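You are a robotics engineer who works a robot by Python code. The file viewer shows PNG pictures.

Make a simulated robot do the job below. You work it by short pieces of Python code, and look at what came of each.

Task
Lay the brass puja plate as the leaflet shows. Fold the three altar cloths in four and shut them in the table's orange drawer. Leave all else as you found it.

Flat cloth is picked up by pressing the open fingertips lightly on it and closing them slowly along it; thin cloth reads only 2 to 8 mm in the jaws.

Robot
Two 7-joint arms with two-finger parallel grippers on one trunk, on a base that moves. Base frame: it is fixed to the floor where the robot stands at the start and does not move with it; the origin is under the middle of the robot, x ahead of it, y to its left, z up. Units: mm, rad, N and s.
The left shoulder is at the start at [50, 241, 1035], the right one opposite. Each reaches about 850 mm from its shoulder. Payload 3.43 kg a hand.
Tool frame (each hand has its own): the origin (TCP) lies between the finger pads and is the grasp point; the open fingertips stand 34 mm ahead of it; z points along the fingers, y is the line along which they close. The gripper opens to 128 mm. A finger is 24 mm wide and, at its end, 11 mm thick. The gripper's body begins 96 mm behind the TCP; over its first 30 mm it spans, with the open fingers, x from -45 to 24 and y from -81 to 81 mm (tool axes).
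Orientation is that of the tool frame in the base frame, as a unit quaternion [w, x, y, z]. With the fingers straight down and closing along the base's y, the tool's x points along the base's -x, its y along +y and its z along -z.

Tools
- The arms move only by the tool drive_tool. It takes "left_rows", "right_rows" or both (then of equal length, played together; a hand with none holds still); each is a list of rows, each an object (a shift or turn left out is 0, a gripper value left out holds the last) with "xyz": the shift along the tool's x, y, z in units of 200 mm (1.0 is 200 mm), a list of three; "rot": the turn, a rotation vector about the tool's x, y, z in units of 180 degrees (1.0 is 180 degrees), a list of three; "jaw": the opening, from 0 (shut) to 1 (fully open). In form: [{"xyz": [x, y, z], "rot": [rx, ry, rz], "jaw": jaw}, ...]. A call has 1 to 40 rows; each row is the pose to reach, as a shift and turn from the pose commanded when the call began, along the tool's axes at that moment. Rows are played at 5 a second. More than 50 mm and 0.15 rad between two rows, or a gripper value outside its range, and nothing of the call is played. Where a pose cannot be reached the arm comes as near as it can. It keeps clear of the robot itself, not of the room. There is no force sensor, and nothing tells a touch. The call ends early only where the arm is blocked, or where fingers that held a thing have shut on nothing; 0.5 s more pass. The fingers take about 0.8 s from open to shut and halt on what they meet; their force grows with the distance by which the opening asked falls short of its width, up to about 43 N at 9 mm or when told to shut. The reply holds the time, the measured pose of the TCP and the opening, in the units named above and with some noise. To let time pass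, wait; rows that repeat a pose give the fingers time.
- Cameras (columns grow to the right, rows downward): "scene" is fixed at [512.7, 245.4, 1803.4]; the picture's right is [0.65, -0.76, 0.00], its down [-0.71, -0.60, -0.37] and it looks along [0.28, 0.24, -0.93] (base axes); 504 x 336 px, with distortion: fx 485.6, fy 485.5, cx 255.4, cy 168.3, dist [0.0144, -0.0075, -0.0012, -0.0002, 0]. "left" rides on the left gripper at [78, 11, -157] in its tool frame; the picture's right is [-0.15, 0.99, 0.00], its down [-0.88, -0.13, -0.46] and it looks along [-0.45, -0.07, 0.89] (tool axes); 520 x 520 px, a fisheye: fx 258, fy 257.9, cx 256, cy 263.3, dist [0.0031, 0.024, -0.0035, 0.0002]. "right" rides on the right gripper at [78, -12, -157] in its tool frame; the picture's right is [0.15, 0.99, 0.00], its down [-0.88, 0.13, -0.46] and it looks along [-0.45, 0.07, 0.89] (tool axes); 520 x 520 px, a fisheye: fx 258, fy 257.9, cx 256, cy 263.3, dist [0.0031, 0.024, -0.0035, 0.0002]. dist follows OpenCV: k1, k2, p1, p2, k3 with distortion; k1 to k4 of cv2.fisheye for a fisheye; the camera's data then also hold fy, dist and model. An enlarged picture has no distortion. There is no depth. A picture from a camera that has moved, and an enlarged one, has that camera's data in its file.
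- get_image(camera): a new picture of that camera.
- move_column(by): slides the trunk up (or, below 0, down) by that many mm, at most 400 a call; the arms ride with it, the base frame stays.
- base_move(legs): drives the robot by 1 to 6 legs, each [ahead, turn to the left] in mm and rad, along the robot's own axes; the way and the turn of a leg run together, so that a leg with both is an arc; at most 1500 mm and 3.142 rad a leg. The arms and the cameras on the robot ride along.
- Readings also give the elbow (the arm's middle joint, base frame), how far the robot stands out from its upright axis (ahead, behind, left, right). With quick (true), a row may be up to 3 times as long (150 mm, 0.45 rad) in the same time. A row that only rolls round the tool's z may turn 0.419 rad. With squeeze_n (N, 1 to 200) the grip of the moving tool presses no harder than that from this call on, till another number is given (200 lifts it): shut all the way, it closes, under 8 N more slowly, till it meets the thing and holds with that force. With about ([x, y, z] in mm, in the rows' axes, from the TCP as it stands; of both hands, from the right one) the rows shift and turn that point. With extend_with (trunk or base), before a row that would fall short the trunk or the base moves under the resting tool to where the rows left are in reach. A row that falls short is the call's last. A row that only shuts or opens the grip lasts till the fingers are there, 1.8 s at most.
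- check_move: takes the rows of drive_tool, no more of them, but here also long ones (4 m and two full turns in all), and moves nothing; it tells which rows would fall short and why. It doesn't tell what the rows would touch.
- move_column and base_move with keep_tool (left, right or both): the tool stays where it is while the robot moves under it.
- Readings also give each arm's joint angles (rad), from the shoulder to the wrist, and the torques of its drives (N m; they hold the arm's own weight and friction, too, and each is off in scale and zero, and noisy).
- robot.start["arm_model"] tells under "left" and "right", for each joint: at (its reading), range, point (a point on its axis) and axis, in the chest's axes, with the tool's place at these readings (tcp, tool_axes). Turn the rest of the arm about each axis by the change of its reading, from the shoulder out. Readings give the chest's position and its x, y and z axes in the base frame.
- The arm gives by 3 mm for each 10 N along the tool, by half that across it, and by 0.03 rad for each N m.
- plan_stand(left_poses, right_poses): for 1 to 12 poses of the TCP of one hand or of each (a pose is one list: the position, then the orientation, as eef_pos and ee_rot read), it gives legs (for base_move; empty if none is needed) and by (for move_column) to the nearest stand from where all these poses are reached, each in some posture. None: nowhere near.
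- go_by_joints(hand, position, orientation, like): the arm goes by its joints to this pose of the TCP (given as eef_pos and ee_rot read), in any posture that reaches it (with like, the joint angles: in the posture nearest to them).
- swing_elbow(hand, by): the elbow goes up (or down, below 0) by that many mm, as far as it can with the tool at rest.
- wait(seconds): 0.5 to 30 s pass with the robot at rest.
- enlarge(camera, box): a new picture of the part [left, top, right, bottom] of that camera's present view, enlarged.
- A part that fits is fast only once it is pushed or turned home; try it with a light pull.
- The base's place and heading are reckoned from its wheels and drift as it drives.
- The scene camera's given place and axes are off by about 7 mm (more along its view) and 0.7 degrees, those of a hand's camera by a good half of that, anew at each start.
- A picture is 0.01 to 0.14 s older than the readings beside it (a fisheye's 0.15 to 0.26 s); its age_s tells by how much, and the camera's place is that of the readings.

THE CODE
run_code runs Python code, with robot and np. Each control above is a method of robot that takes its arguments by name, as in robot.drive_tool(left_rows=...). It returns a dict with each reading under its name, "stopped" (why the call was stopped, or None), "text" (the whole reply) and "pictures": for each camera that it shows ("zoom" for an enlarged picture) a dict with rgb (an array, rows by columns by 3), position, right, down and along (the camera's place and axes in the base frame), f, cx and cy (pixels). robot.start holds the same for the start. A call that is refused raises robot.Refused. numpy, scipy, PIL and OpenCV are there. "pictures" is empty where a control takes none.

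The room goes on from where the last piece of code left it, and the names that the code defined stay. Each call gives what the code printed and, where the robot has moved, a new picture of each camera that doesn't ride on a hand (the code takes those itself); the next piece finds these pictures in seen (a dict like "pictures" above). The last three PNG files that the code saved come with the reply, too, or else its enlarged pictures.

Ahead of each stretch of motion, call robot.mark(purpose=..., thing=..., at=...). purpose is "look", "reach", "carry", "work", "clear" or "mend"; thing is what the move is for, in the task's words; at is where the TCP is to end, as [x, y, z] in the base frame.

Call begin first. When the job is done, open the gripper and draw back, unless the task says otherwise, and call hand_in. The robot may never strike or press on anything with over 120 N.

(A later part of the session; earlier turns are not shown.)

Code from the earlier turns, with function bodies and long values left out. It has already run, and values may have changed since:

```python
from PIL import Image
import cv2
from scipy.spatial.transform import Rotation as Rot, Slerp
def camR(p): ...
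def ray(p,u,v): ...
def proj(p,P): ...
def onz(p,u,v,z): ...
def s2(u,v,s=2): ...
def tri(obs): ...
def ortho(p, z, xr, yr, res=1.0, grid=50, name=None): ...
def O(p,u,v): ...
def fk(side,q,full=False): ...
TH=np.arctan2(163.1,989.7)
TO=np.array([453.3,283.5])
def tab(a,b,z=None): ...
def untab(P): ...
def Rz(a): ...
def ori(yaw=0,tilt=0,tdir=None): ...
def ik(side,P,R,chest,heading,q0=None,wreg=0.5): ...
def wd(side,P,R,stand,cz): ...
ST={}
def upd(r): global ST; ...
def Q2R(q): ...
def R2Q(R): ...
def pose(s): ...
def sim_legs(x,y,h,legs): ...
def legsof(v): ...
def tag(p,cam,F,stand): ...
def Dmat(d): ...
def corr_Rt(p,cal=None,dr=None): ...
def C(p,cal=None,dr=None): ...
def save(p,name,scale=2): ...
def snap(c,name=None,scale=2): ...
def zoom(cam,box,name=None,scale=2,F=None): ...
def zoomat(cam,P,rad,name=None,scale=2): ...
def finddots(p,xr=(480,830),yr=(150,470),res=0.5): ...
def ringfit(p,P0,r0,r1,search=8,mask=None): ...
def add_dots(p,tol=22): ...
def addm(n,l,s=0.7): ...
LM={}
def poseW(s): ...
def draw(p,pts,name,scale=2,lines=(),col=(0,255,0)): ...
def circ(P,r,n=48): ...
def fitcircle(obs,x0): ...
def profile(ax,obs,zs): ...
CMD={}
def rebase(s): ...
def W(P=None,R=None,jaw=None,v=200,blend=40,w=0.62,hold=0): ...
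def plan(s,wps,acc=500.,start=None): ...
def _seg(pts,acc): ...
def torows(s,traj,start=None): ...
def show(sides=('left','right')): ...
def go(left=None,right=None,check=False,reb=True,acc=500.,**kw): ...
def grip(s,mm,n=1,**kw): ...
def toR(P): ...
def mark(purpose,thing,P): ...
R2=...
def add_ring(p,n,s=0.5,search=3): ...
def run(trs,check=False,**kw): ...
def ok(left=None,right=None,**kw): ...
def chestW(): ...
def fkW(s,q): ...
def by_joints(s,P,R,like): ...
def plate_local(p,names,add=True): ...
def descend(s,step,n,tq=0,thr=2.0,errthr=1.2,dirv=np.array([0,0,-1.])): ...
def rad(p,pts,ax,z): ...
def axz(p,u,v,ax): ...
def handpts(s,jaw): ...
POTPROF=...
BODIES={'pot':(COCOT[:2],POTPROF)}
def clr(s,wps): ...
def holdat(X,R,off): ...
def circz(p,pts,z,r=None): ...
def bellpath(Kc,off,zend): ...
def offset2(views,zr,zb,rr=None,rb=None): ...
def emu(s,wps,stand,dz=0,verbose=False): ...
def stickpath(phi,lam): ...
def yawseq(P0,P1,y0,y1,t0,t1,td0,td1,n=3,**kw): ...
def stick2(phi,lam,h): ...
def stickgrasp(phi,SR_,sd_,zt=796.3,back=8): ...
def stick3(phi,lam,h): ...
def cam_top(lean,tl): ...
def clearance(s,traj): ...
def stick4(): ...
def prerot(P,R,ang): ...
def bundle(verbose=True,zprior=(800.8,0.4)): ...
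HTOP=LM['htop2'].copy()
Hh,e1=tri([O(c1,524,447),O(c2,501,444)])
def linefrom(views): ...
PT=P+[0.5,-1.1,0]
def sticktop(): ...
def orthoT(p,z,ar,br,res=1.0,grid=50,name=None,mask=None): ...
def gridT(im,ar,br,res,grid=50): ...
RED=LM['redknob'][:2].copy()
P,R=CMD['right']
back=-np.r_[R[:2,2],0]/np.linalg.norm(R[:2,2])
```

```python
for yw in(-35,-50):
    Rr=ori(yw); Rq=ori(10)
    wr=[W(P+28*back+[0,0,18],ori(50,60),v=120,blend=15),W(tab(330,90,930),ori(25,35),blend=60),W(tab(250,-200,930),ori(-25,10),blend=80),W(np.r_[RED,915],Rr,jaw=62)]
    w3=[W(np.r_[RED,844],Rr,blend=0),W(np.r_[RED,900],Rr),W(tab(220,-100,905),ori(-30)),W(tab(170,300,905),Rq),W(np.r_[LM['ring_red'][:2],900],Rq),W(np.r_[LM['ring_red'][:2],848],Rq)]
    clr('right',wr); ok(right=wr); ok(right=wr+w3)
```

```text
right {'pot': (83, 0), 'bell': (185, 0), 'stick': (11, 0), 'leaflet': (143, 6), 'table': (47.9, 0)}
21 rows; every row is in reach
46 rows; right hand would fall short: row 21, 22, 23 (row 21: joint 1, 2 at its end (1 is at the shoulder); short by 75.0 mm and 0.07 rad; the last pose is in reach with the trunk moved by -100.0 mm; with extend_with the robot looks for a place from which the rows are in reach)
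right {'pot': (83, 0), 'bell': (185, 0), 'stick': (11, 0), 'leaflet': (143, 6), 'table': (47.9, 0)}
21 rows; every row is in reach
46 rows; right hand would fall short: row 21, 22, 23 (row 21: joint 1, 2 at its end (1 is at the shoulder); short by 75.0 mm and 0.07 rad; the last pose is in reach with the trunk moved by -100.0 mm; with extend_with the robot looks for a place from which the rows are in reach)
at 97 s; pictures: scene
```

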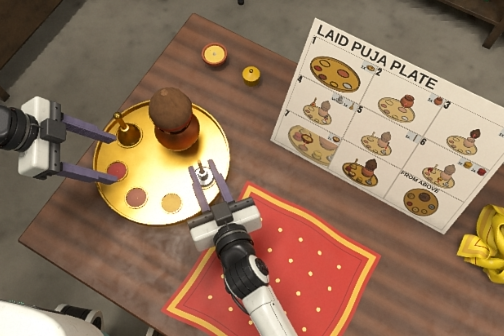

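```python
Rr=ori(-40)
w3=[W(np.r_[RED,844],Rr,blend=0),W(np.r_[RED,900],Rr),W(tab(230,-100,905),ori(-30)),W(tab(170,300,905),Rq),W(np.r_[LM['ring_red'][:2],900],Rq),W(np.r_[LM['ring_red'][:2],848],Rq)]
for A_,B_ in [((340,110,940,20,25),(330,-60,940,-15,0)),((350,120,960,15,15),(360,-20,950,-15,0)),((360,130,980,10,10),(380,20,980,-20,0)),((330,130,960,10,10),(300,0,960,-20,0))]:
    wr=[W(P+28*back+[0,0,18],ori(50,60),v=120,blend=15),W(tab(*A_[:3]),ori(*A_[3:]),blend=40),W(tab(*B_[:3]),ori(*B_[3:]),blend=60),W(tab(220,-240,930),ori(-35),blend=80),W(np.r_[RED,915],Rr,jaw=62)]
    clr('right',wr); ok(right=wr+w3)
```

```text
right {'pot': (83, 0), 'bell': (185, 0), 'stick': (11, 0), 'leaflet': (137, 8), 'table': (47.5, 0)}
50 rows; right hand would fall short: row 24, 25 (row 24: the arm would meet the other arm; short by 14.0 mm and 0.0 rad; the last pose is in reach with the trunk moved by -100.0 mm; with extend_with the robot looks for a place from which the rows are in reach)
right {'pot': (83, 0), 'bell': (185, 0), 'stick': (11, 0), 'leaflet': (136, 13), 'table': (48.1, 0)}
52 rows; right hand would fall short: row 25, 26 (row 25: the arm would meet the other arm; short by 14.0 mm and 0.0 rad; the last pose is in reach with the trunk moved by -100.0 mm; with extend_with the robot looks for a place from which the rows are in reach)
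right {'pot': (83, 0), 'bell': (185, 0), 'stick': (11, 0), 'leaflet': (133, 14), 'table': (47.8, 0)}
53 rows; right hand would fall short: row 26, 27 (row 26: the arm would meet the other arm; short by 14.0 mm and 0.0 rad; the last pose is in reach with the trunk moved by -100.0 mm; with extend_with the robot looks for a place from which the rows are in reach)
right {'pot': (83, 0), 'bell': (184, 0), 'stick': (11, 0), 'leaflet': (159, 8), 'table': (47.5, 0)}
52 rows; right hand would fall short: row 25, 26 (row 25: the arm would meet the other arm; short by 14.0 mm and 0.0 rad; the last pose is in reach with the trunk moved by -100.0 mm; with extend_with the robot looks for a place from which the rows are in reach)
at 97 s; pictures: scene
```

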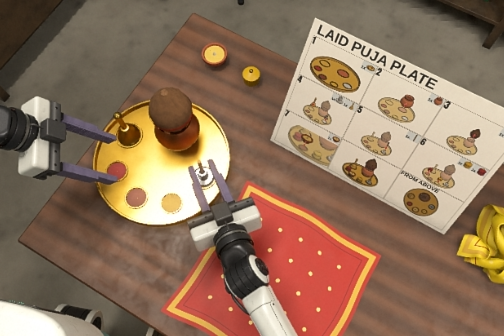

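```python
wr=[W(P+28*back+[0,0,18],ori(50,60),v=120,blend=15),W(tab(335,115,945),ori(18,22),blend=40),W(tab(325,-50,945),ori(-15,0),blend=70),W(tab(220,-240,930),ori(-35),blend=80),W(np.r_[RED,915],Rr,jaw=62)]
wl=[W(tab(160,620,990),ori(-62,25),jaw=110,v=120)]
clr('left',wl)
if ok(wl,wr+w3):
    mark('reach','red box',np.r_[RED,844]); go(wl,wr)
    z1_=zoomat('right',np.r_[RED,820],50,'a.png'); R5=snap('right','b.png')
```

```text
left {'pot': (83, 0), 'bell': (55, 1), 'stick': (169, 0), 'leaflet': (352, 0), 'table': (125.1, 0)}
50 rows; every row is in reach
t 102.4 25 rows
left tab [160.3 620.2 990. ] err [-0.3 -0.3  0. ] rot err 0.0059 open 110.9 q [1.51, 1.02, -1.31, 1.74, 1.87, -1.46, -0.72] elb [-152.  788. 1139.]
right tab [  73.3 -319.8  917.1] err [ 2.3 -0.1 -2.1] rot err 0.0075 open 62.4 q [0.89, 2.49, -1.52, 1.9, -1.15, 1.06, -2.76] elb [-166. -219. 1293.]
at 102 s; pictures: scene, a.png, b.png
```

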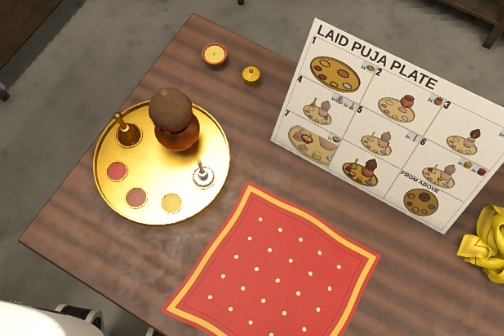

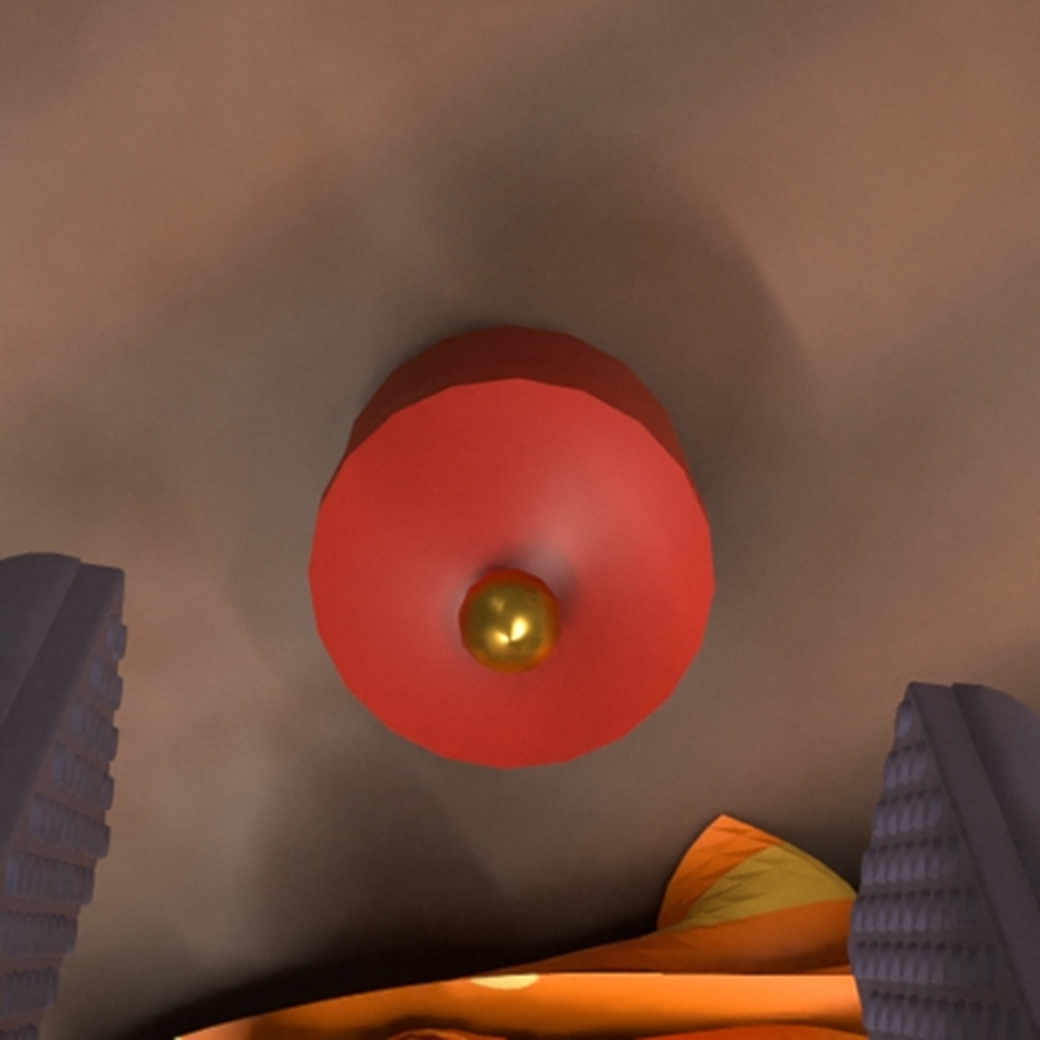

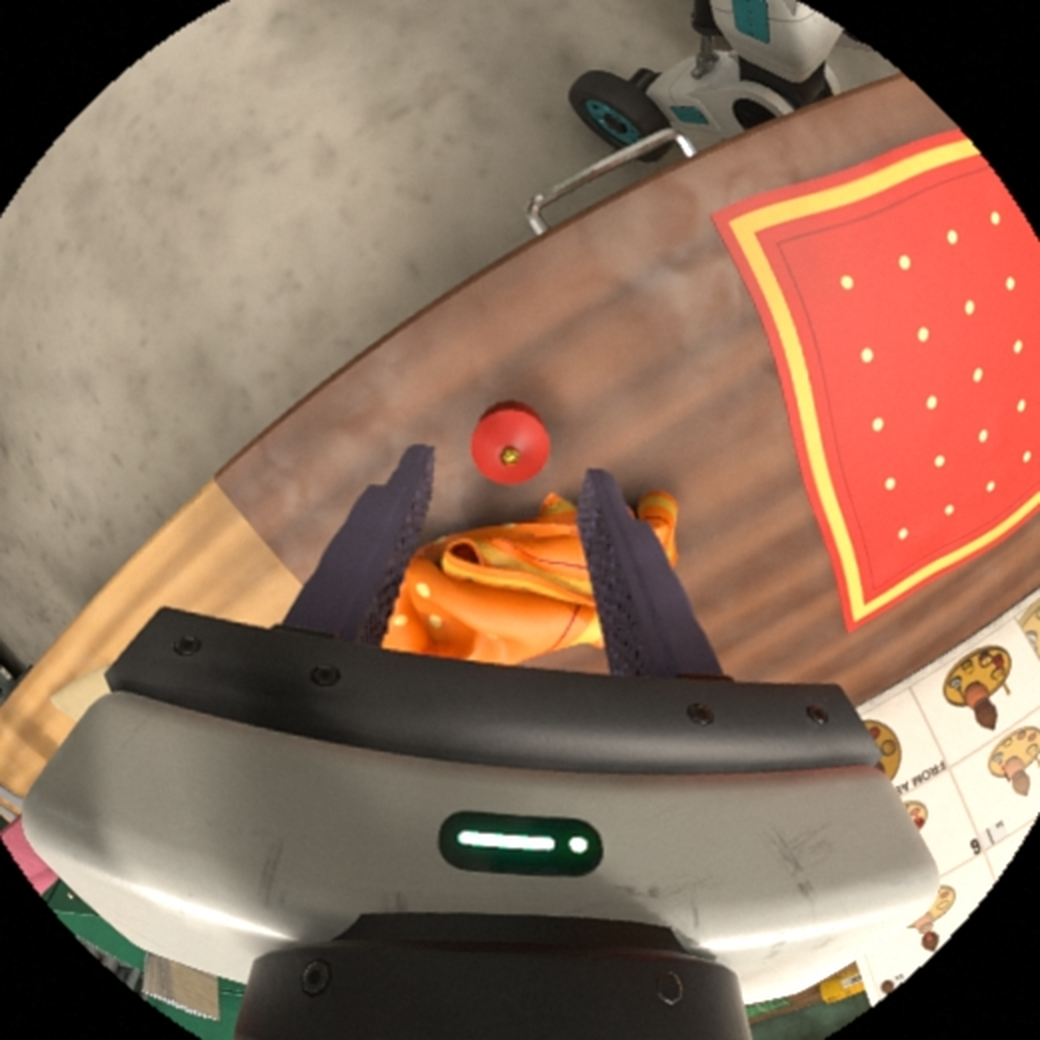

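```python
zo1=zoom('right',[180,215,360,350]); zd1=zoom('right',[245,40,370,135])
zr17=zoom('right',[350,60,520,320]); print(add_dots(zr17))
addm('redknob',[(z1_,510,620)],0.4); bundle(); print(LM['redknob'],untab(LM['redknob']))
Kn=onz(C(z1_),*s2(510,620),LM['redknob'][2]); print(Kn)
lid=[(520,378),(715,585),(510,769),(309,575),(640,425),(670,705),(350,695),(390,415)]
for z in(824,827,830): print(z,circz(z1_,lid,z))
print('foot',circz(z1_,[(510,325),(400,365),(625,365),(450,335),(570,335),(355,425),(670,425)],800))
```

```text
25
scene [-0.8  0.5 -1.4 -9.9  2.7  5.7]
left [ 0.9 -4.8 -2.8 -3.6 -1.5  1.6]
right [ 2.1 -0.2 -1.8 -1.3 -1.5 -3. ]
drift {0: [0.0, 0.0, 0.0], 1: [-10.7, 3.3, 2.2], 2: [-9.9, 4.1, 9.2]} zdot 800.3 zring 804.3 rms 0.41
[580.13310954 -20.84891609 841.00644327] [  75.65672772 -320.92204654  841.00644327]
[580.07703228 -20.8734276  841.00644327]
824 [581.94 -21.61  20.41]
827 [581.02 -21.19  20.16]
830 [580.09 -20.78  19.92]
foot [580.56 -21.2   18.52]
at 102 s; pictures: 405_zoom.png, 407_zoom.png, 409_zoom.png
```

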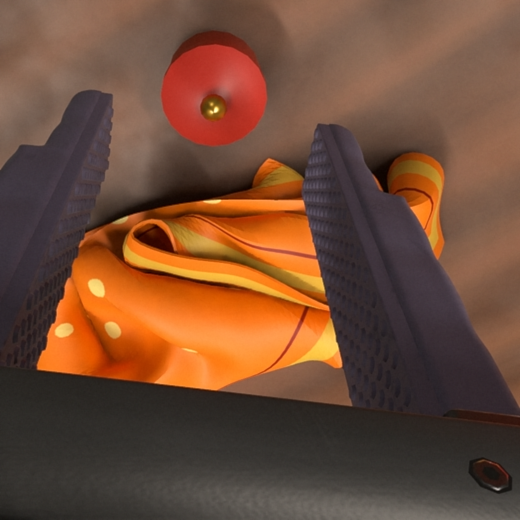

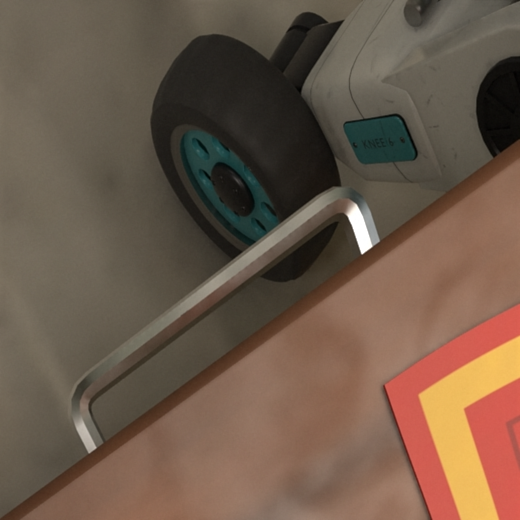

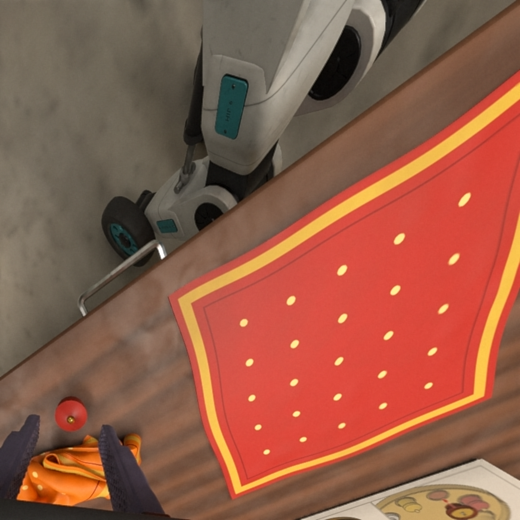

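```python
RED=np.array([580.3,-21.0])
go(right=[W(np.r_[RED,846],Rr,v=120)]); grip('right',0,squeeze_n=18)
z=zoomat('right',np.r_[RED,825],35); P,R=poseW('right'); Lc=ringfit(z,np.r_[RED,829.5],17,23,search=3)[0]; BT=R.T@(Lc-P); print(BT); Zg=P[2]
RRd=LM['ring_red']; Rq=Rz(np.radians(50))@R
w3=[W(P+[15,5,55],R,v=140,blend=30),W(tab(230,-100,915),ori(-30),v=230,blend=90),W(tab(160,280,915),Rq,v=230,blend=70),W(holdat(np.r_[RRd[:2],885],Rq,BT),Rq,v=150,blend=20),W(holdat(np.r_[RRd[:2],829.5+11],Rq,BT),Rq,v=70)]
clr('right',w3)
if 30<ST['right_opening']<45 and ok(right=w3):
    mark('carry','red box',np.r_[RRd[:2],850]); go(right=w3)
    z1_=zoomat('right',np.r_[RRd[:2],815],36,'a.png'); z2_=zoomat('left',np.r_[RRd[:2],815],40,'b.png'); zs=zoomat('scene',np.r_[RRd[:2],815],40,'c.png',1)
```

```text
t 103.6 4 rows
right tab [  77.2 -320.8  845.8] err [-1.3 -0.5  0.2] rot err 0.0031 open 62.4 q [0.91, 2.35, -1.7, 1.87, -1.24, 0.88, -2.72] elb [-138. -242. 1267.]
t 105.4 1 rows
right tab [  76.3 -321.2  845.9] err [-0.5  0.1  0.1] rot err 0.0031 open 38.9 q [0.91, 2.35, -1.7, 1.87, -1.24, 0.88, -2.72] elb [-140. -242. 1268.]
[ 0.83729416 -0.19092751 16.39826817]
right {'pot': (42, 23), 'bell': (52, 23), 'stick': (112, 23), 'leaflet': (242, 8), 'table': (23.2, 23)}
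24 rows; every row is in reach
t 110.6 24 rows
right tab [221.5 407.8 858.7] err [ 1.5 -0.5 -1.8] rot err 0.0052 open 38.9 q [1.38, 0.2, -1.48, 1.5, -1.77, 1.6, -1.67] elb [ 232.   99. 1088.]
at 111 s; pictures: scene, a.png, b.png, c.png
```

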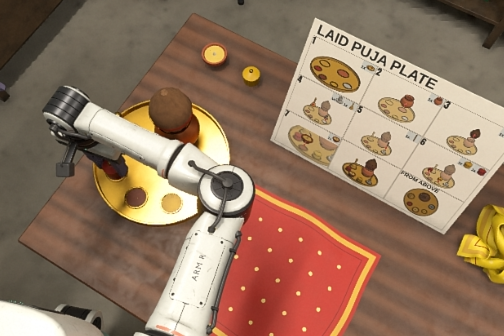

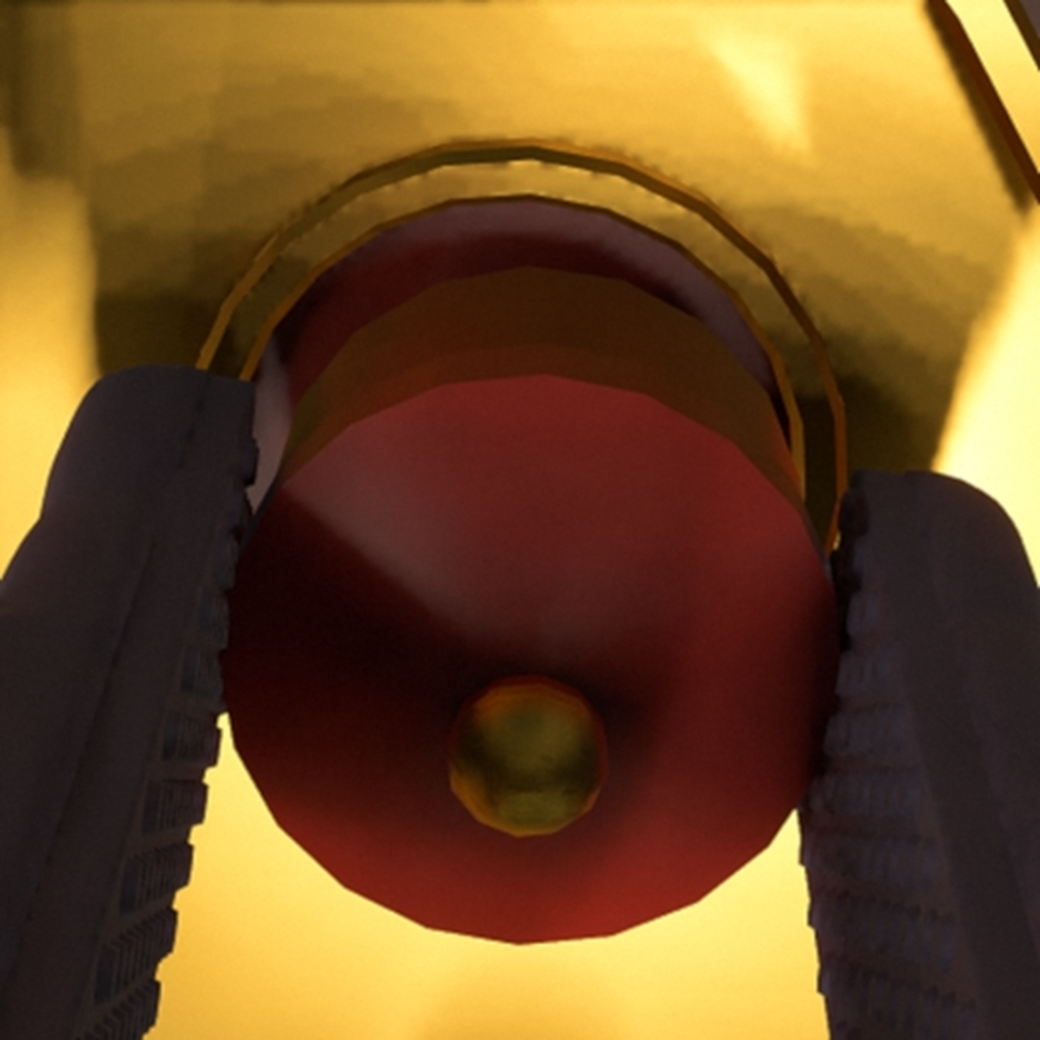

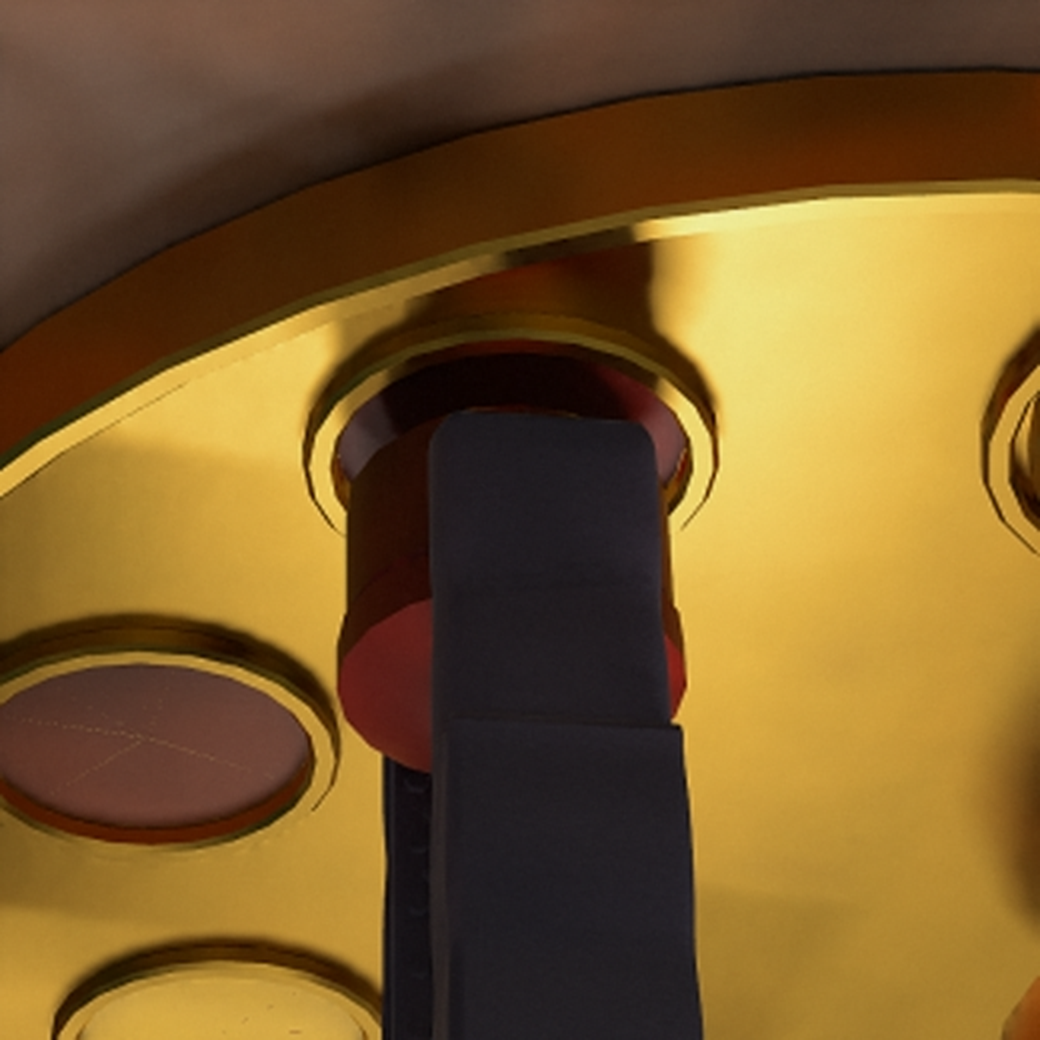

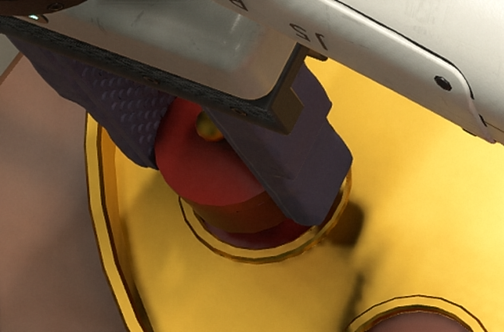

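```python
V=[(z1_,[(208,368),(240,305),(285,245),(360,195),(445,165),(530,160),(620,170),(700,212),(765,272),(815,350),(836,420),(838,500)],[(530,266),(445,280),(365,322),(305,390),(615,276),(695,315),(755,375),(790,445)]),
   (z2_,[(308,470),(320,415),(355,375),(420,347),(510,334),(600,347),(670,380),(705,420),(714,460),(700,505),(325,515)],[(349,490),(362,462),(400,432),(428,420),(665,500)])]
x=offset2(V,807.5,813,rb=18.5)
P,R=poseW('right'); print(P[2]-Zg)
```

```text
rings [array([605.39, 720.  ]), array([605.22, 720.79])] fit [  0.88  -1.4  814.32  18.38] res 0.72
12.800000000000068
at 111 s; pictures: none, as the robot has not moved
```

```python
PT=P+[x[0],x[1],0]
go(right=[W(PT+[0,0,-3],R,v=20,blend=1),W(np.r_[PT[:2],Zg+3.2],R,v=20)]); print(poseW('right')[0]-np.r_[PT[:2],Zg])
z1_=zoomat('right',np.r_[RRd[:2],815],36,'a.png',1); z2_=zoomat('left',np.r_[RRd[:2],815],40,'b.png',1)
```

```text
t 111.5 3 rows
right tab [222.5 406.2 850.1] err [-0.3 -0.  -1. ] rot err 0.003 open 38.9 q [1.36, 0.2, -1.49, 1.49, -1.78, 1.59, -1.68] elb [ 232.   97. 1084.]
[0.33493085 0.01381451 4.2       ]
at 112 s; pictures: scene, a.png, b.png
```

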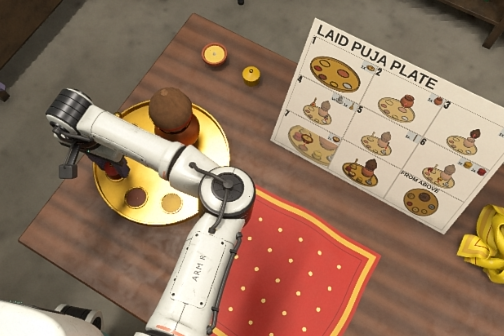

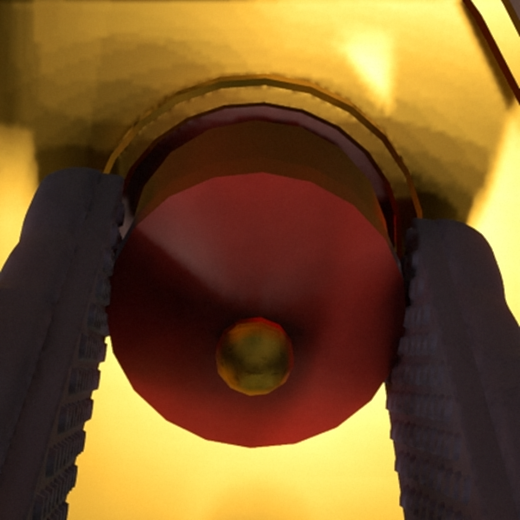

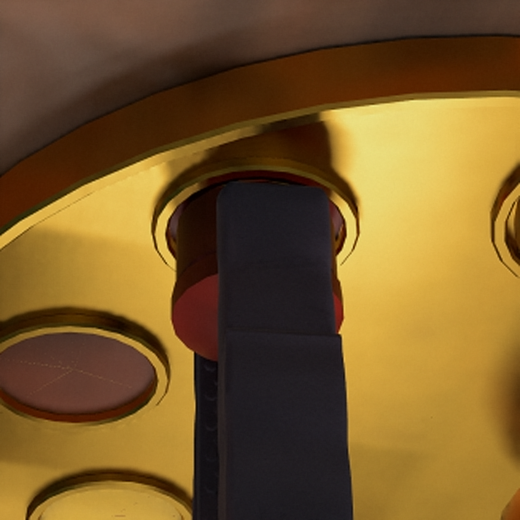

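```python
mark('clear','red box',P+[0,0,80]); grip('right',58)
BODIES['red']=(RRd[:2],np.array([(803,19),(833,20),(840,6),(850,5)],float))
YB=LM['yknob'][:2].copy(); LP=LM['wick'][:2].copy(); RY=LM['ring_yellow']; RL=LM['ring_lamp']
P,R=CMD['right']
Ry=cam_top(2,28); Gy=np.r_[YB,820]; off=np.array([0,0,22.])
wr=[W(P+[0,0,75],R,v=160,blend=40),W(tab(215,260,965),ori(-40,5,0),w=0.72,blend=60),W(tab(360,170,985),ori(-115,15,0),w=0.72,blend=60),W(tab(490,250,960),Ry,w=0.72,blend=40),W(holdat(Gy,Ry,off)+[0,0,55],Ry,v=150,jaw=60)]
Ry2=cam_top(35,28)
wy=[W(holdat(Gy,Ry,off),Ry,blend=0),W(holdat(Gy+[0,0,80],Ry,off),Ry),W(tab(430,200,970),Ry),W(tab(270,190,965),Ry2),W(holdat(np.r_[RY[:2],880],Ry2,off),Ry2),W(holdat(np.r_[RY[:2],824],Ry2,off),Ry2,blend=0)]
Rm=cam_top(45,36); Gl=np.r_[LP,821]; Rm2=cam_top(12,36)
wl_=[W(holdat(np.r_[RY[:2],900],Ry2,off),Ry2),W(tab(270,170,965),Ry2),W(tab(440,200,970),Rm),W(holdat(Gl+[0,0,90],Rm,off),Rm,jaw=80),W(holdat(Gl,Rm,off),Rm,blend=0),W(holdat(Gl+[0,0,90],Rm,off),Rm),W(tab(450,200,970),Rm),W(tab(260,190,965),cam_top(25,36)),W(holdat(np.r_[RL[:2],890],Rm2,off),Rm2),W(holdat(np.r_[RL[:2],825],Rm2,off),Rm2)]
clr('right',wr); ok(right=wr); clr('right',wr+wy); ok(right=wr+wy); print(clearance('right',plan('right',wl_,start=(wy[-1]['P'],wy[-1]['R'])))); ok(right=wr+wy+wl_)
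```

```text
t 112.3 1 rows
right tab [221.5 405.7 848.9] err [0.6 0.7 0.2] rot err 0.002 open 57.8 q [1.36, 0.2, -1.49, 1.5, -1.78, 1.59, -1.67] elb [ 232.   97. 1083.]
right {'pot': (35, 24), 'bell': (59, 0), 'stick': (42, 11), 'red': (11, 0), 'leaflet': (42, 28), 'table': (32.9, 0)}
29 rows; right hand would fall short: row 25, 26, 27, 28, 29 (row 25: joint 7 at its end (1 is at the shoulder); short by 10.0 mm and 2.618 rad; another posture of the arm reaches the last pose; with extend_with the robot looks for a place from which the rows are in reach)
right {'pot': (36, 24), 'bell': (59, 0), 'stick': (28, 46), 'red': (11, 0), 'leaflet': (33, 30), 'table': (4.1, 30)}
47 rows; right hand would fall short: row 14, 15, 16, 17, 18, 19, 20 (row 14: joint 7 at its end (1 is at the shoulder); short by 29.0 mm and 2.81 rad; another posture of the arm reaches the last pose; with extend_with the robot looks for a place from which the rows are in reach)
{'pot': (15, 17), 'bell': (92, 36), 'stick': (30, 28), 'red': (9, 36), 'leaflet': (48, 24), 'table': (4.5, 17)}
84 rows; right hand would fall short: row 9, 10, 11, 12, 13 (row 9: joint 7 at its end (1 is at the shoulder); short by 36.0 mm and 2.635 rad; another posture of the arm reaches the last pose; with extend_with the robot looks for a place from which the rows are in reach)
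at 112 s; pictures: scene
```

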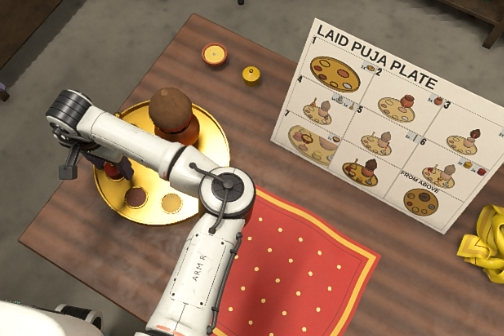

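```python
def torows(s,traj,start=None):
    P0,R0=start or CMD[s]; out=[]; prev=np.zeros(3)
    for P,R,j in traj:
        rv=Rot.from_matrix(R0.T@R).as_rotvec(); n=np.linalg.norm(rv)
        if n>1e-6:
            alt=rv*(1-2*np.pi/n)
            if np.linalg.norm(alt-prev)<np.linalg.norm(rv-prev): rv=alt
        prev=rv; out.append(dict(xyz=(R0.T@(P-P0)/200).tolist(),rot=(rv/np.pi).tolist(),jaw=float(np.clip(j,0,1))))
    return out
ok(right=wr); ok(right=wr+wy); ok(right=wr+wy+wl_)
```

```text
29 rows; every row is in reach
47 rows; every row is in reach
84 rows; every row is in reach
at 112 s; pictures: scene
```

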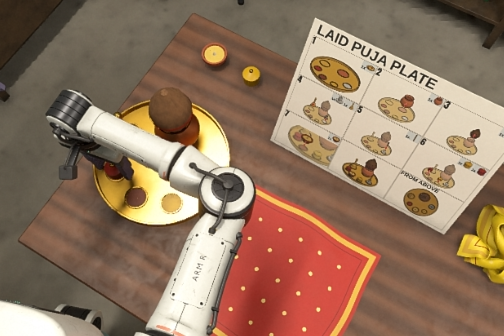

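```python
mark('reach','yellow box',holdat(Gy,Ry,off)); go(right=wr)
z1_=zoomat('right',np.r_[YB,825],45,'a.png'); z2_=zoomat('left',np.r_[RRd[:2],815],40,'b.png',1); R6=snap('right','c.png',1)
```

```text
t 118.7 29 rows
right tab [563.4 271.8 894.4] err [-0.4 -0.9  0. ] rot err 0.005 open 61.0 q [1.4, 0.33, -1.34, 0.8, -2.16, 1.25, 0.83] elb [ 240.   57. 1102.]
at 119 s; pictures: scene, a.png, b.png, c.png
```

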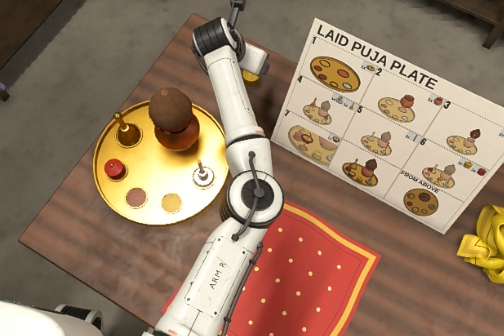

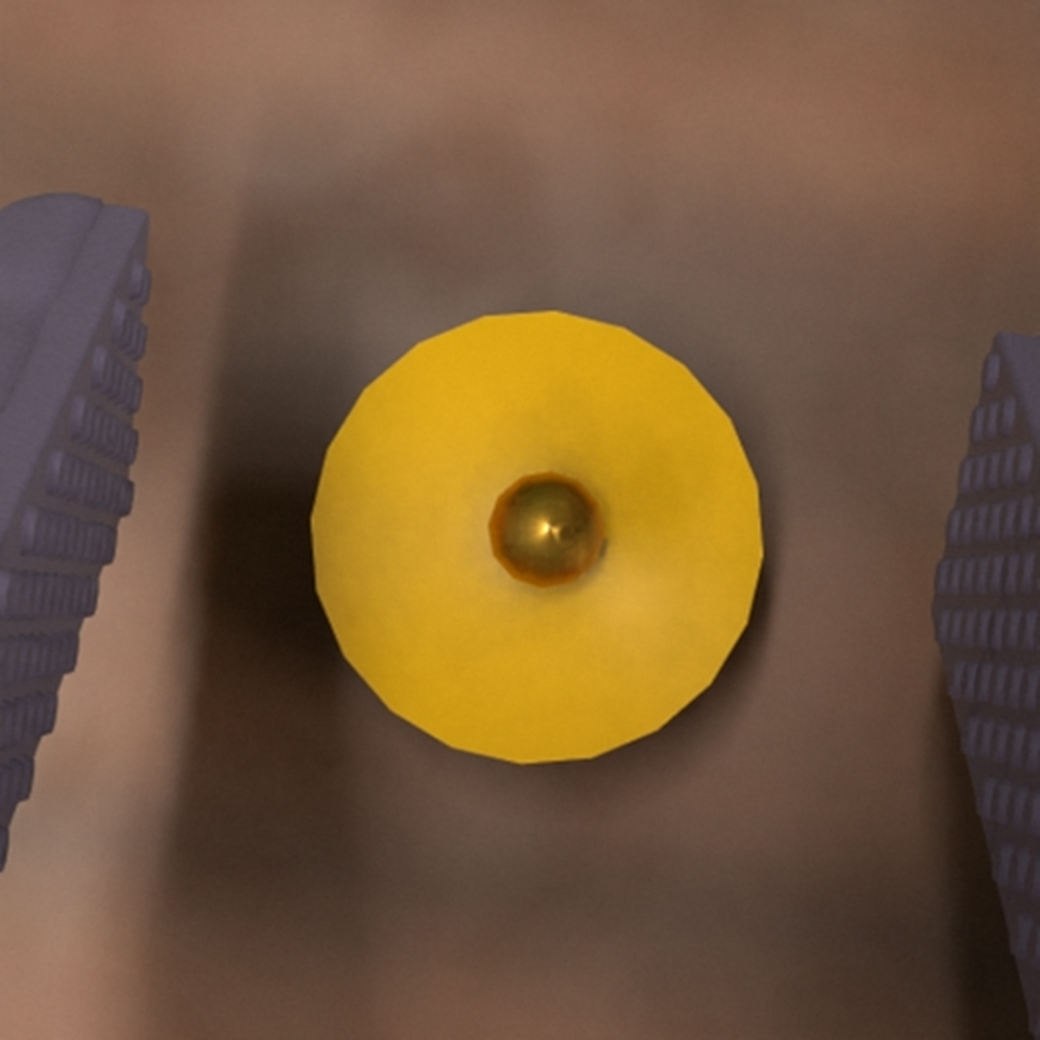

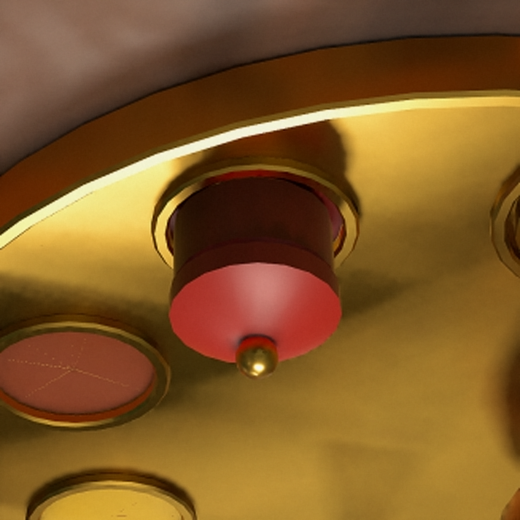

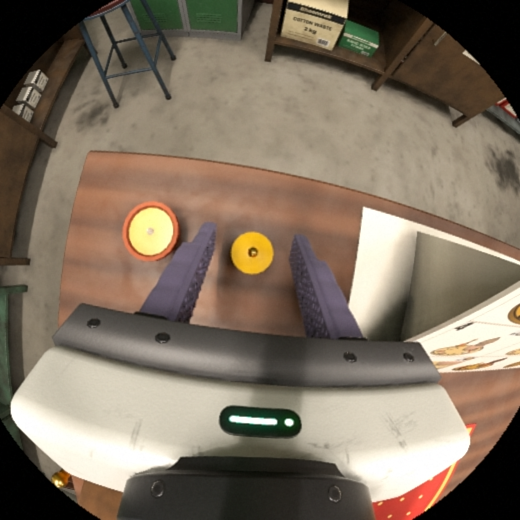

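```python
Lc=ringfit(z1_,np.r_[YB,829.5],17,23,search=3)[0]; print(Lc,YB)
Gy=np.r_[Lc[:2],824]
go(right=[W(holdat(Gy,Ry,off),Ry,v=110)]); grip('right',0,squeeze_n=18)
z=zoomat('right',np.r_[YB,825],35); P,R=poseW('right'); Lc=ringfit(z,np.r_[YB,829.5],17,23,search=3)[0]; BT=R.T@(Lc-P); print(BT); Zg=P[2]
Ry2=Rz(np.radians(30))@R
wy=[W(P+[-5,-5,85],R,v=140,blend=40),W(tab(440,195,975),R,blend=50),W(tab(265,185,972),Ry2,blend=50),W(holdat(np.r_[RY[:2],890],Ry2,BT),Ry2,v=150,blend=20),W(holdat(np.r_[RY[:2],829.5+11],Ry2,BT),Ry2,v=70)]
clr('right',wy)
if 30<ST['right_opening']<45 and ok(right=wy):
    mark('carry','yellow box',holdat(np.r_[RY[:2],833.5],Ry2,BT)); go(right=wy)
    z1_=zoomat('right',np.r_[RY[:2],815],36,'a.png'); z2_=zoomat('left',np.r_[RY[:2],815],40,'b.png')
```

```text
[973.97952994 642.91285591 829.5       ] [974.71298469 644.4050846 ]
t 119.7 3 rows
right tab [562.7 269.7 843.8] err [-0.9 -0.2 -0.4] rot err 0.0048 open 61.0 q [1.33, 0.32, -1.36, 0.77, -2.19, 1.15, 0.85] elb [ 236.   59. 1079.]
t 121.5 1 rows
right tab [562.6 269.8 843.9] err [-0.7 -0.3 -0.5] rot err 0.0048 open 38.9 q [1.33, 0.32, -1.36, 0.77, -2.19, 1.15, 0.85] elb [ 236.   59. 1079.]
[ 2.04610515  0.38812678 17.44988047]
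right {'pot': (48, 0), 'bell': (148, 17), 'stick': (40, 12), 'red': (106, 17), 'leaflet': (33, 0), 'table': (19.6, 17)}
18 rows; every row is in reach
t 125.5 18 rows
right tab [214.1 257.7 856.1] err [-0.3  0.2 -1.2] rot err 0.0092 open 38.9 q [1.16, 0.84, -1.48, 2.38, -2.39, 1.48, 1.33] elb [ 199. -102. 1058.]
at 126 s; pictures: scene, a.png, b.png
```

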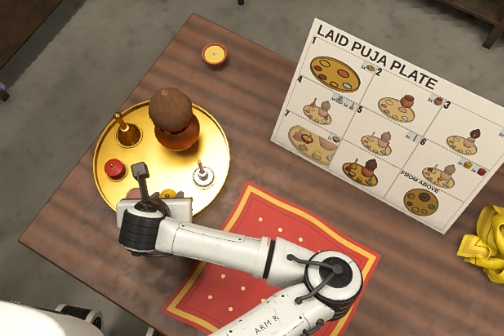

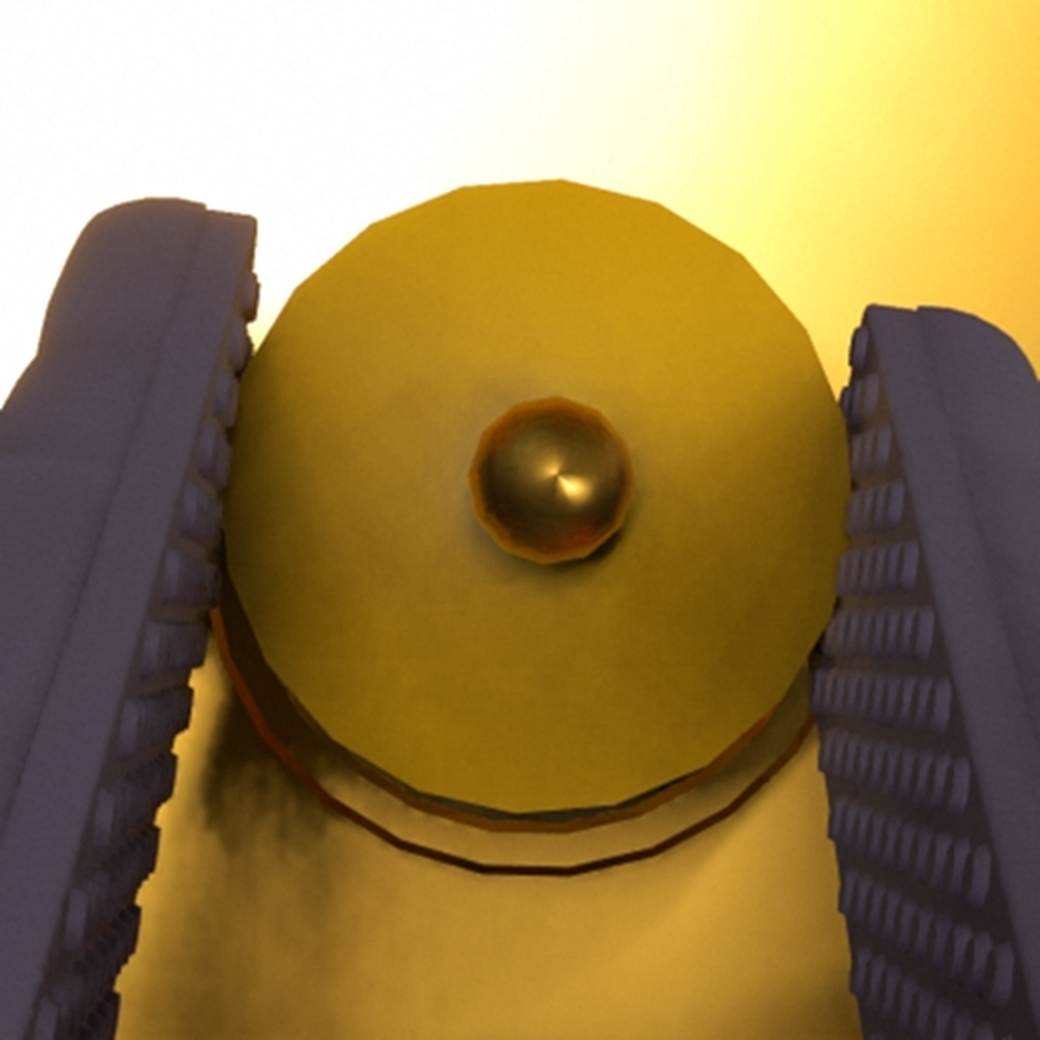

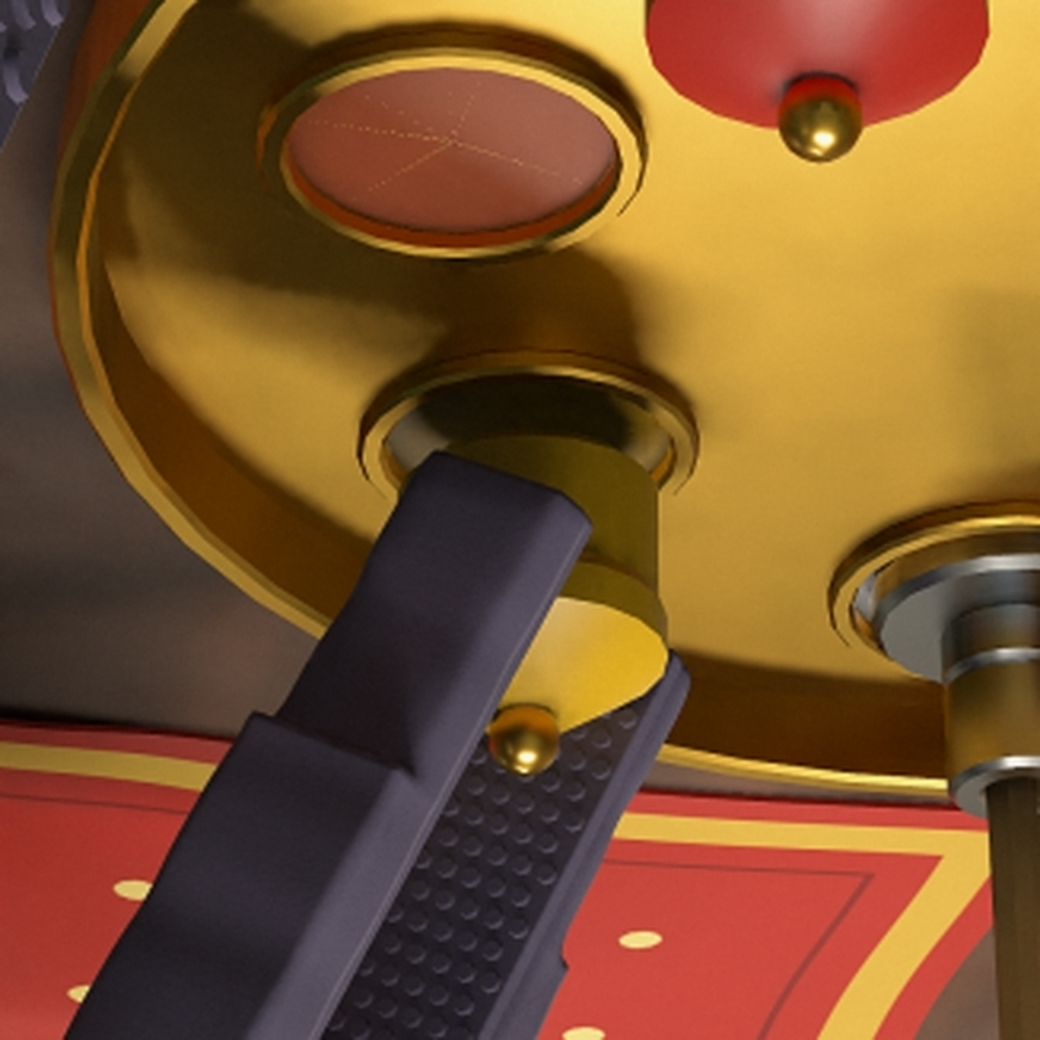

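```python
P,R=poseW('right'); dz=P[2]-Zg
ring1=circz(z1_,[(216,620),(258,728),(325,798),(400,843),(480,870),(575,871),(660,850),(740,797),(805,728)],807,r=24.6)
print(circz(z1_,[(216,620),(258,728),(325,798),(400,843),(480,870),(575,871),(660,850),(740,797),(805,728)],807))
lid1=ringfit(z1_,P+R@BT,17,23,search=3)[0]; print(ring1,lid1,ring1-lid1[:2],dz)
ring2=circz(z2_,[(364,455),(378,410),(425,380),(480,366),(535,362),(590,368),(645,385),(684,418),(696,452),(680,490),(385,492)],807.5)
box2=circz(z2_,[(398,495),(415,468),(440,452),(490,437),(540,434),(590,440),(635,458),(657,482)],800+dz,r=18.5); print(ring2,box2,ring2[:2]-box2)
v=ray(C(z2_),260,230)[1]; v=v[:2]/np.linalg.norm(v[:2]); print('lateral',np.array([-v[1],v[0]]),(ring2[:2]-box2)@[-v[1],v[0]],(ring1-lid1[:2])@[-v[1],v[0]])
```

```text
[630.27 577.06  23.96]
[630.87 577.56] [628.67003687 577.51401477 841.66137217] [2.19996313 0.04598523] 12.200000000000045
[628.45 580.91  24.52] [630.74 575.89] [-2.29  5.02]
lateral [0.92443949 0.38132877] -0.20269600554606648 2.0512682806574047
at 126 s; pictures: none, as the robot has not moved
```

```python
PT=P+[1.0,-1.0,0]
go(right=[W(PT+[0,0,-3],R,v=20,blend=1),W(np.r_[PT[:2],Zg+3.2],R,v=20)]); print(poseW('right')[0]-np.r_[PT[:2],Zg])
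z2_=zoomat('left',np.r_[RY[:2],815],40,'b.png',1)
```

```text
t 126.8 3 rows
right tab [214.8 256.9 847.9] err [ 0.2 -0.4 -0.8] rot err 0.0091 open 38.9 q [1.14, 0.85, -1.5, 2.37, -2.43, 1.47, 1.33] elb [ 196. -104. 1054.]
[-0.19449173  0.40741547  4.        ]
at 127 s; pictures: scene, b.png
```

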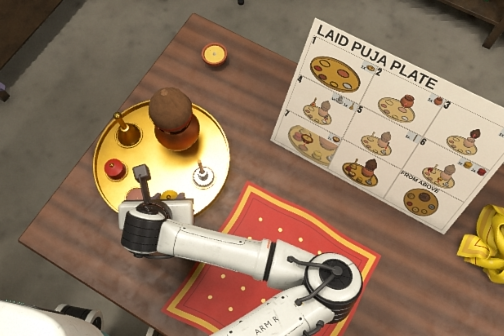

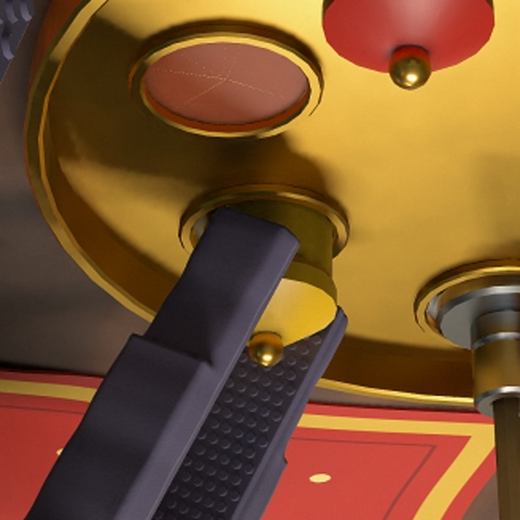

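```python
mark('clear','yellow box',P+[0,0,80]); grip('right',58)
BODIES['yellow']=(RY[:2],BODIES['red'][1])
P,R=CMD['right']; off=np.array([0,0,20.])
for ln,tl,l2 in[(50,36,12),(55,38,12),(58,40,12)]:
    Rm=cam_top(ln,tl); Gl=np.r_[LP,822]; Rm2=cam_top(l2,tl)
    wa=[W(P+[0,-5,70],R,v=150,blend=35),W(tab(290,160,965),cam_top(40,32),blend=50),W(tab(450,205,975),Rm,blend=50,jaw=82),W(holdat(Gl+[0,0,120],Rm,off),Rm,blend=25),W(holdat(Gl+[0,0,55],Rm,off),Rm,v=120)]
    wb=[W(holdat(Gl,Rm,off),Rm,blend=0),W(holdat(Gl+[0,0,110],Rm,off),Rm),W(tab(460,200,975),Rm),W(tab(270,170,965),cam_top(30,tl)),W(holdat(np.r_[RL[:2],890],Rm2,off),Rm2,jaw=62),W(holdat(np.r_[RL[:2],826],Rm2,off),Rm2,jaw=68)]
    clr('right',wa+wb); ok(right=wa+wb)
```

```text
t 127.5 1 rows
right tab [214.4 256.8 846.6] err [ 0.5 -0.2  0.5] rot err 0.0091 open 57.8 q [1.14, 0.85, -1.5, 2.37, -2.43, 1.47, 1.33] elb [ 196. -104. 1054.]
right {'pot': (21, 19), 'bell': (92, 39), 'stick': (34, 31), 'red': (12, 39), 'yellow': (8, 0), 'leaflet': (41, 27), 'table': (3.9, 19)}
40 rows; every row is in reach
right {'pot': (29, 19), 'bell': (92, 39), 'stick': (34, 3), 'red': (12, 39), 'yellow': (8, 0), 'leaflet': (42, 24), 'table': (3.9, 19)}
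40 rows; right hand would fall short: row 34 (row 34: joint 4 at its end (1 is at the shoulder); short by 10.0 mm and 0.017 rad; another posture of the arm reaches the last pose; with extend_with the robot looks for a place from which the rows are in reach)
right {'pot': (36, 18), 'bell': (92, 38), 'stick': (35, 30), 'red': (11, 38), 'yellow': (8, 0), 'leaflet': (36, 23), 'table': (3.9, 18)}
39 rows; right hand would fall short: row 33, 34 (row 33: joint 4 at its end (1 is at the shoulder); short by 30.0 mm and 0.052 rad; another posture of the arm reaches the last pose; with extend_with the robot looks for a place from which the rows are in reach)
at 128 s; pictures: scene
```

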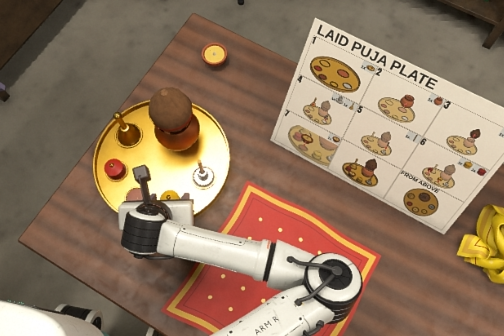

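```python
ln,tl,l2=54,36,12
Rm=cam_top(ln,tl); Rm2=cam_top(l2,tl)
wa=[W(P+[0,-5,70],R,v=150,blend=35),W(tab(305,160,965),cam_top(40,32),blend=50),W(tab(450,205,975),Rm,blend=50,jaw=82),W(holdat(Gl+[0,0,120],Rm,off),Rm,blend=25),W(holdat(Gl+[0,0,55],Rm,off),Rm,v=120)]
wb=[W(holdat(Gl,Rm,off),Rm,blend=0),W(holdat(Gl+[0,0,110],Rm,off),Rm),W(tab(460,200,975),Rm),W(tab(290,165,965),cam_top(30,tl)),W(holdat(np.r_[RL[:2],890],Rm2,off),Rm2,jaw=62),W(holdat(np.r_[RL[:2],826],Rm2,off),Rm2,jaw=68)]
clr('right',wa+wb)
if ok(right=wa+wb):
    mark('reach','lamp',holdat(Gl,Rm,off)); go(right=wa)
    z1_=zoomat('right',np.r_[LP,822],50,'a.png'); z2_=zoomat('left',np.r_[RL[:2],815],110,'b.png'); zs=zoomat('scene',tab(450,300,920),130,'c.png',1)
```

```text
right {'pot': (28, 18), 'bell': (92, 38), 'stick': (30, 33), 'red': (12, 38), 'yellow': (8, 0), 'leaflet': (43, 26), 'table': (3.9, 18)}
39 rows; right hand would fall short: row 18, 19 (row 18: the arm is stretched; short by 9.0 mm and 0.0 rad; another posture of the arm reaches the last pose; with extend_with the robot looks for a place from which the rows are in reach)
at 128 s; pictures: scene
```

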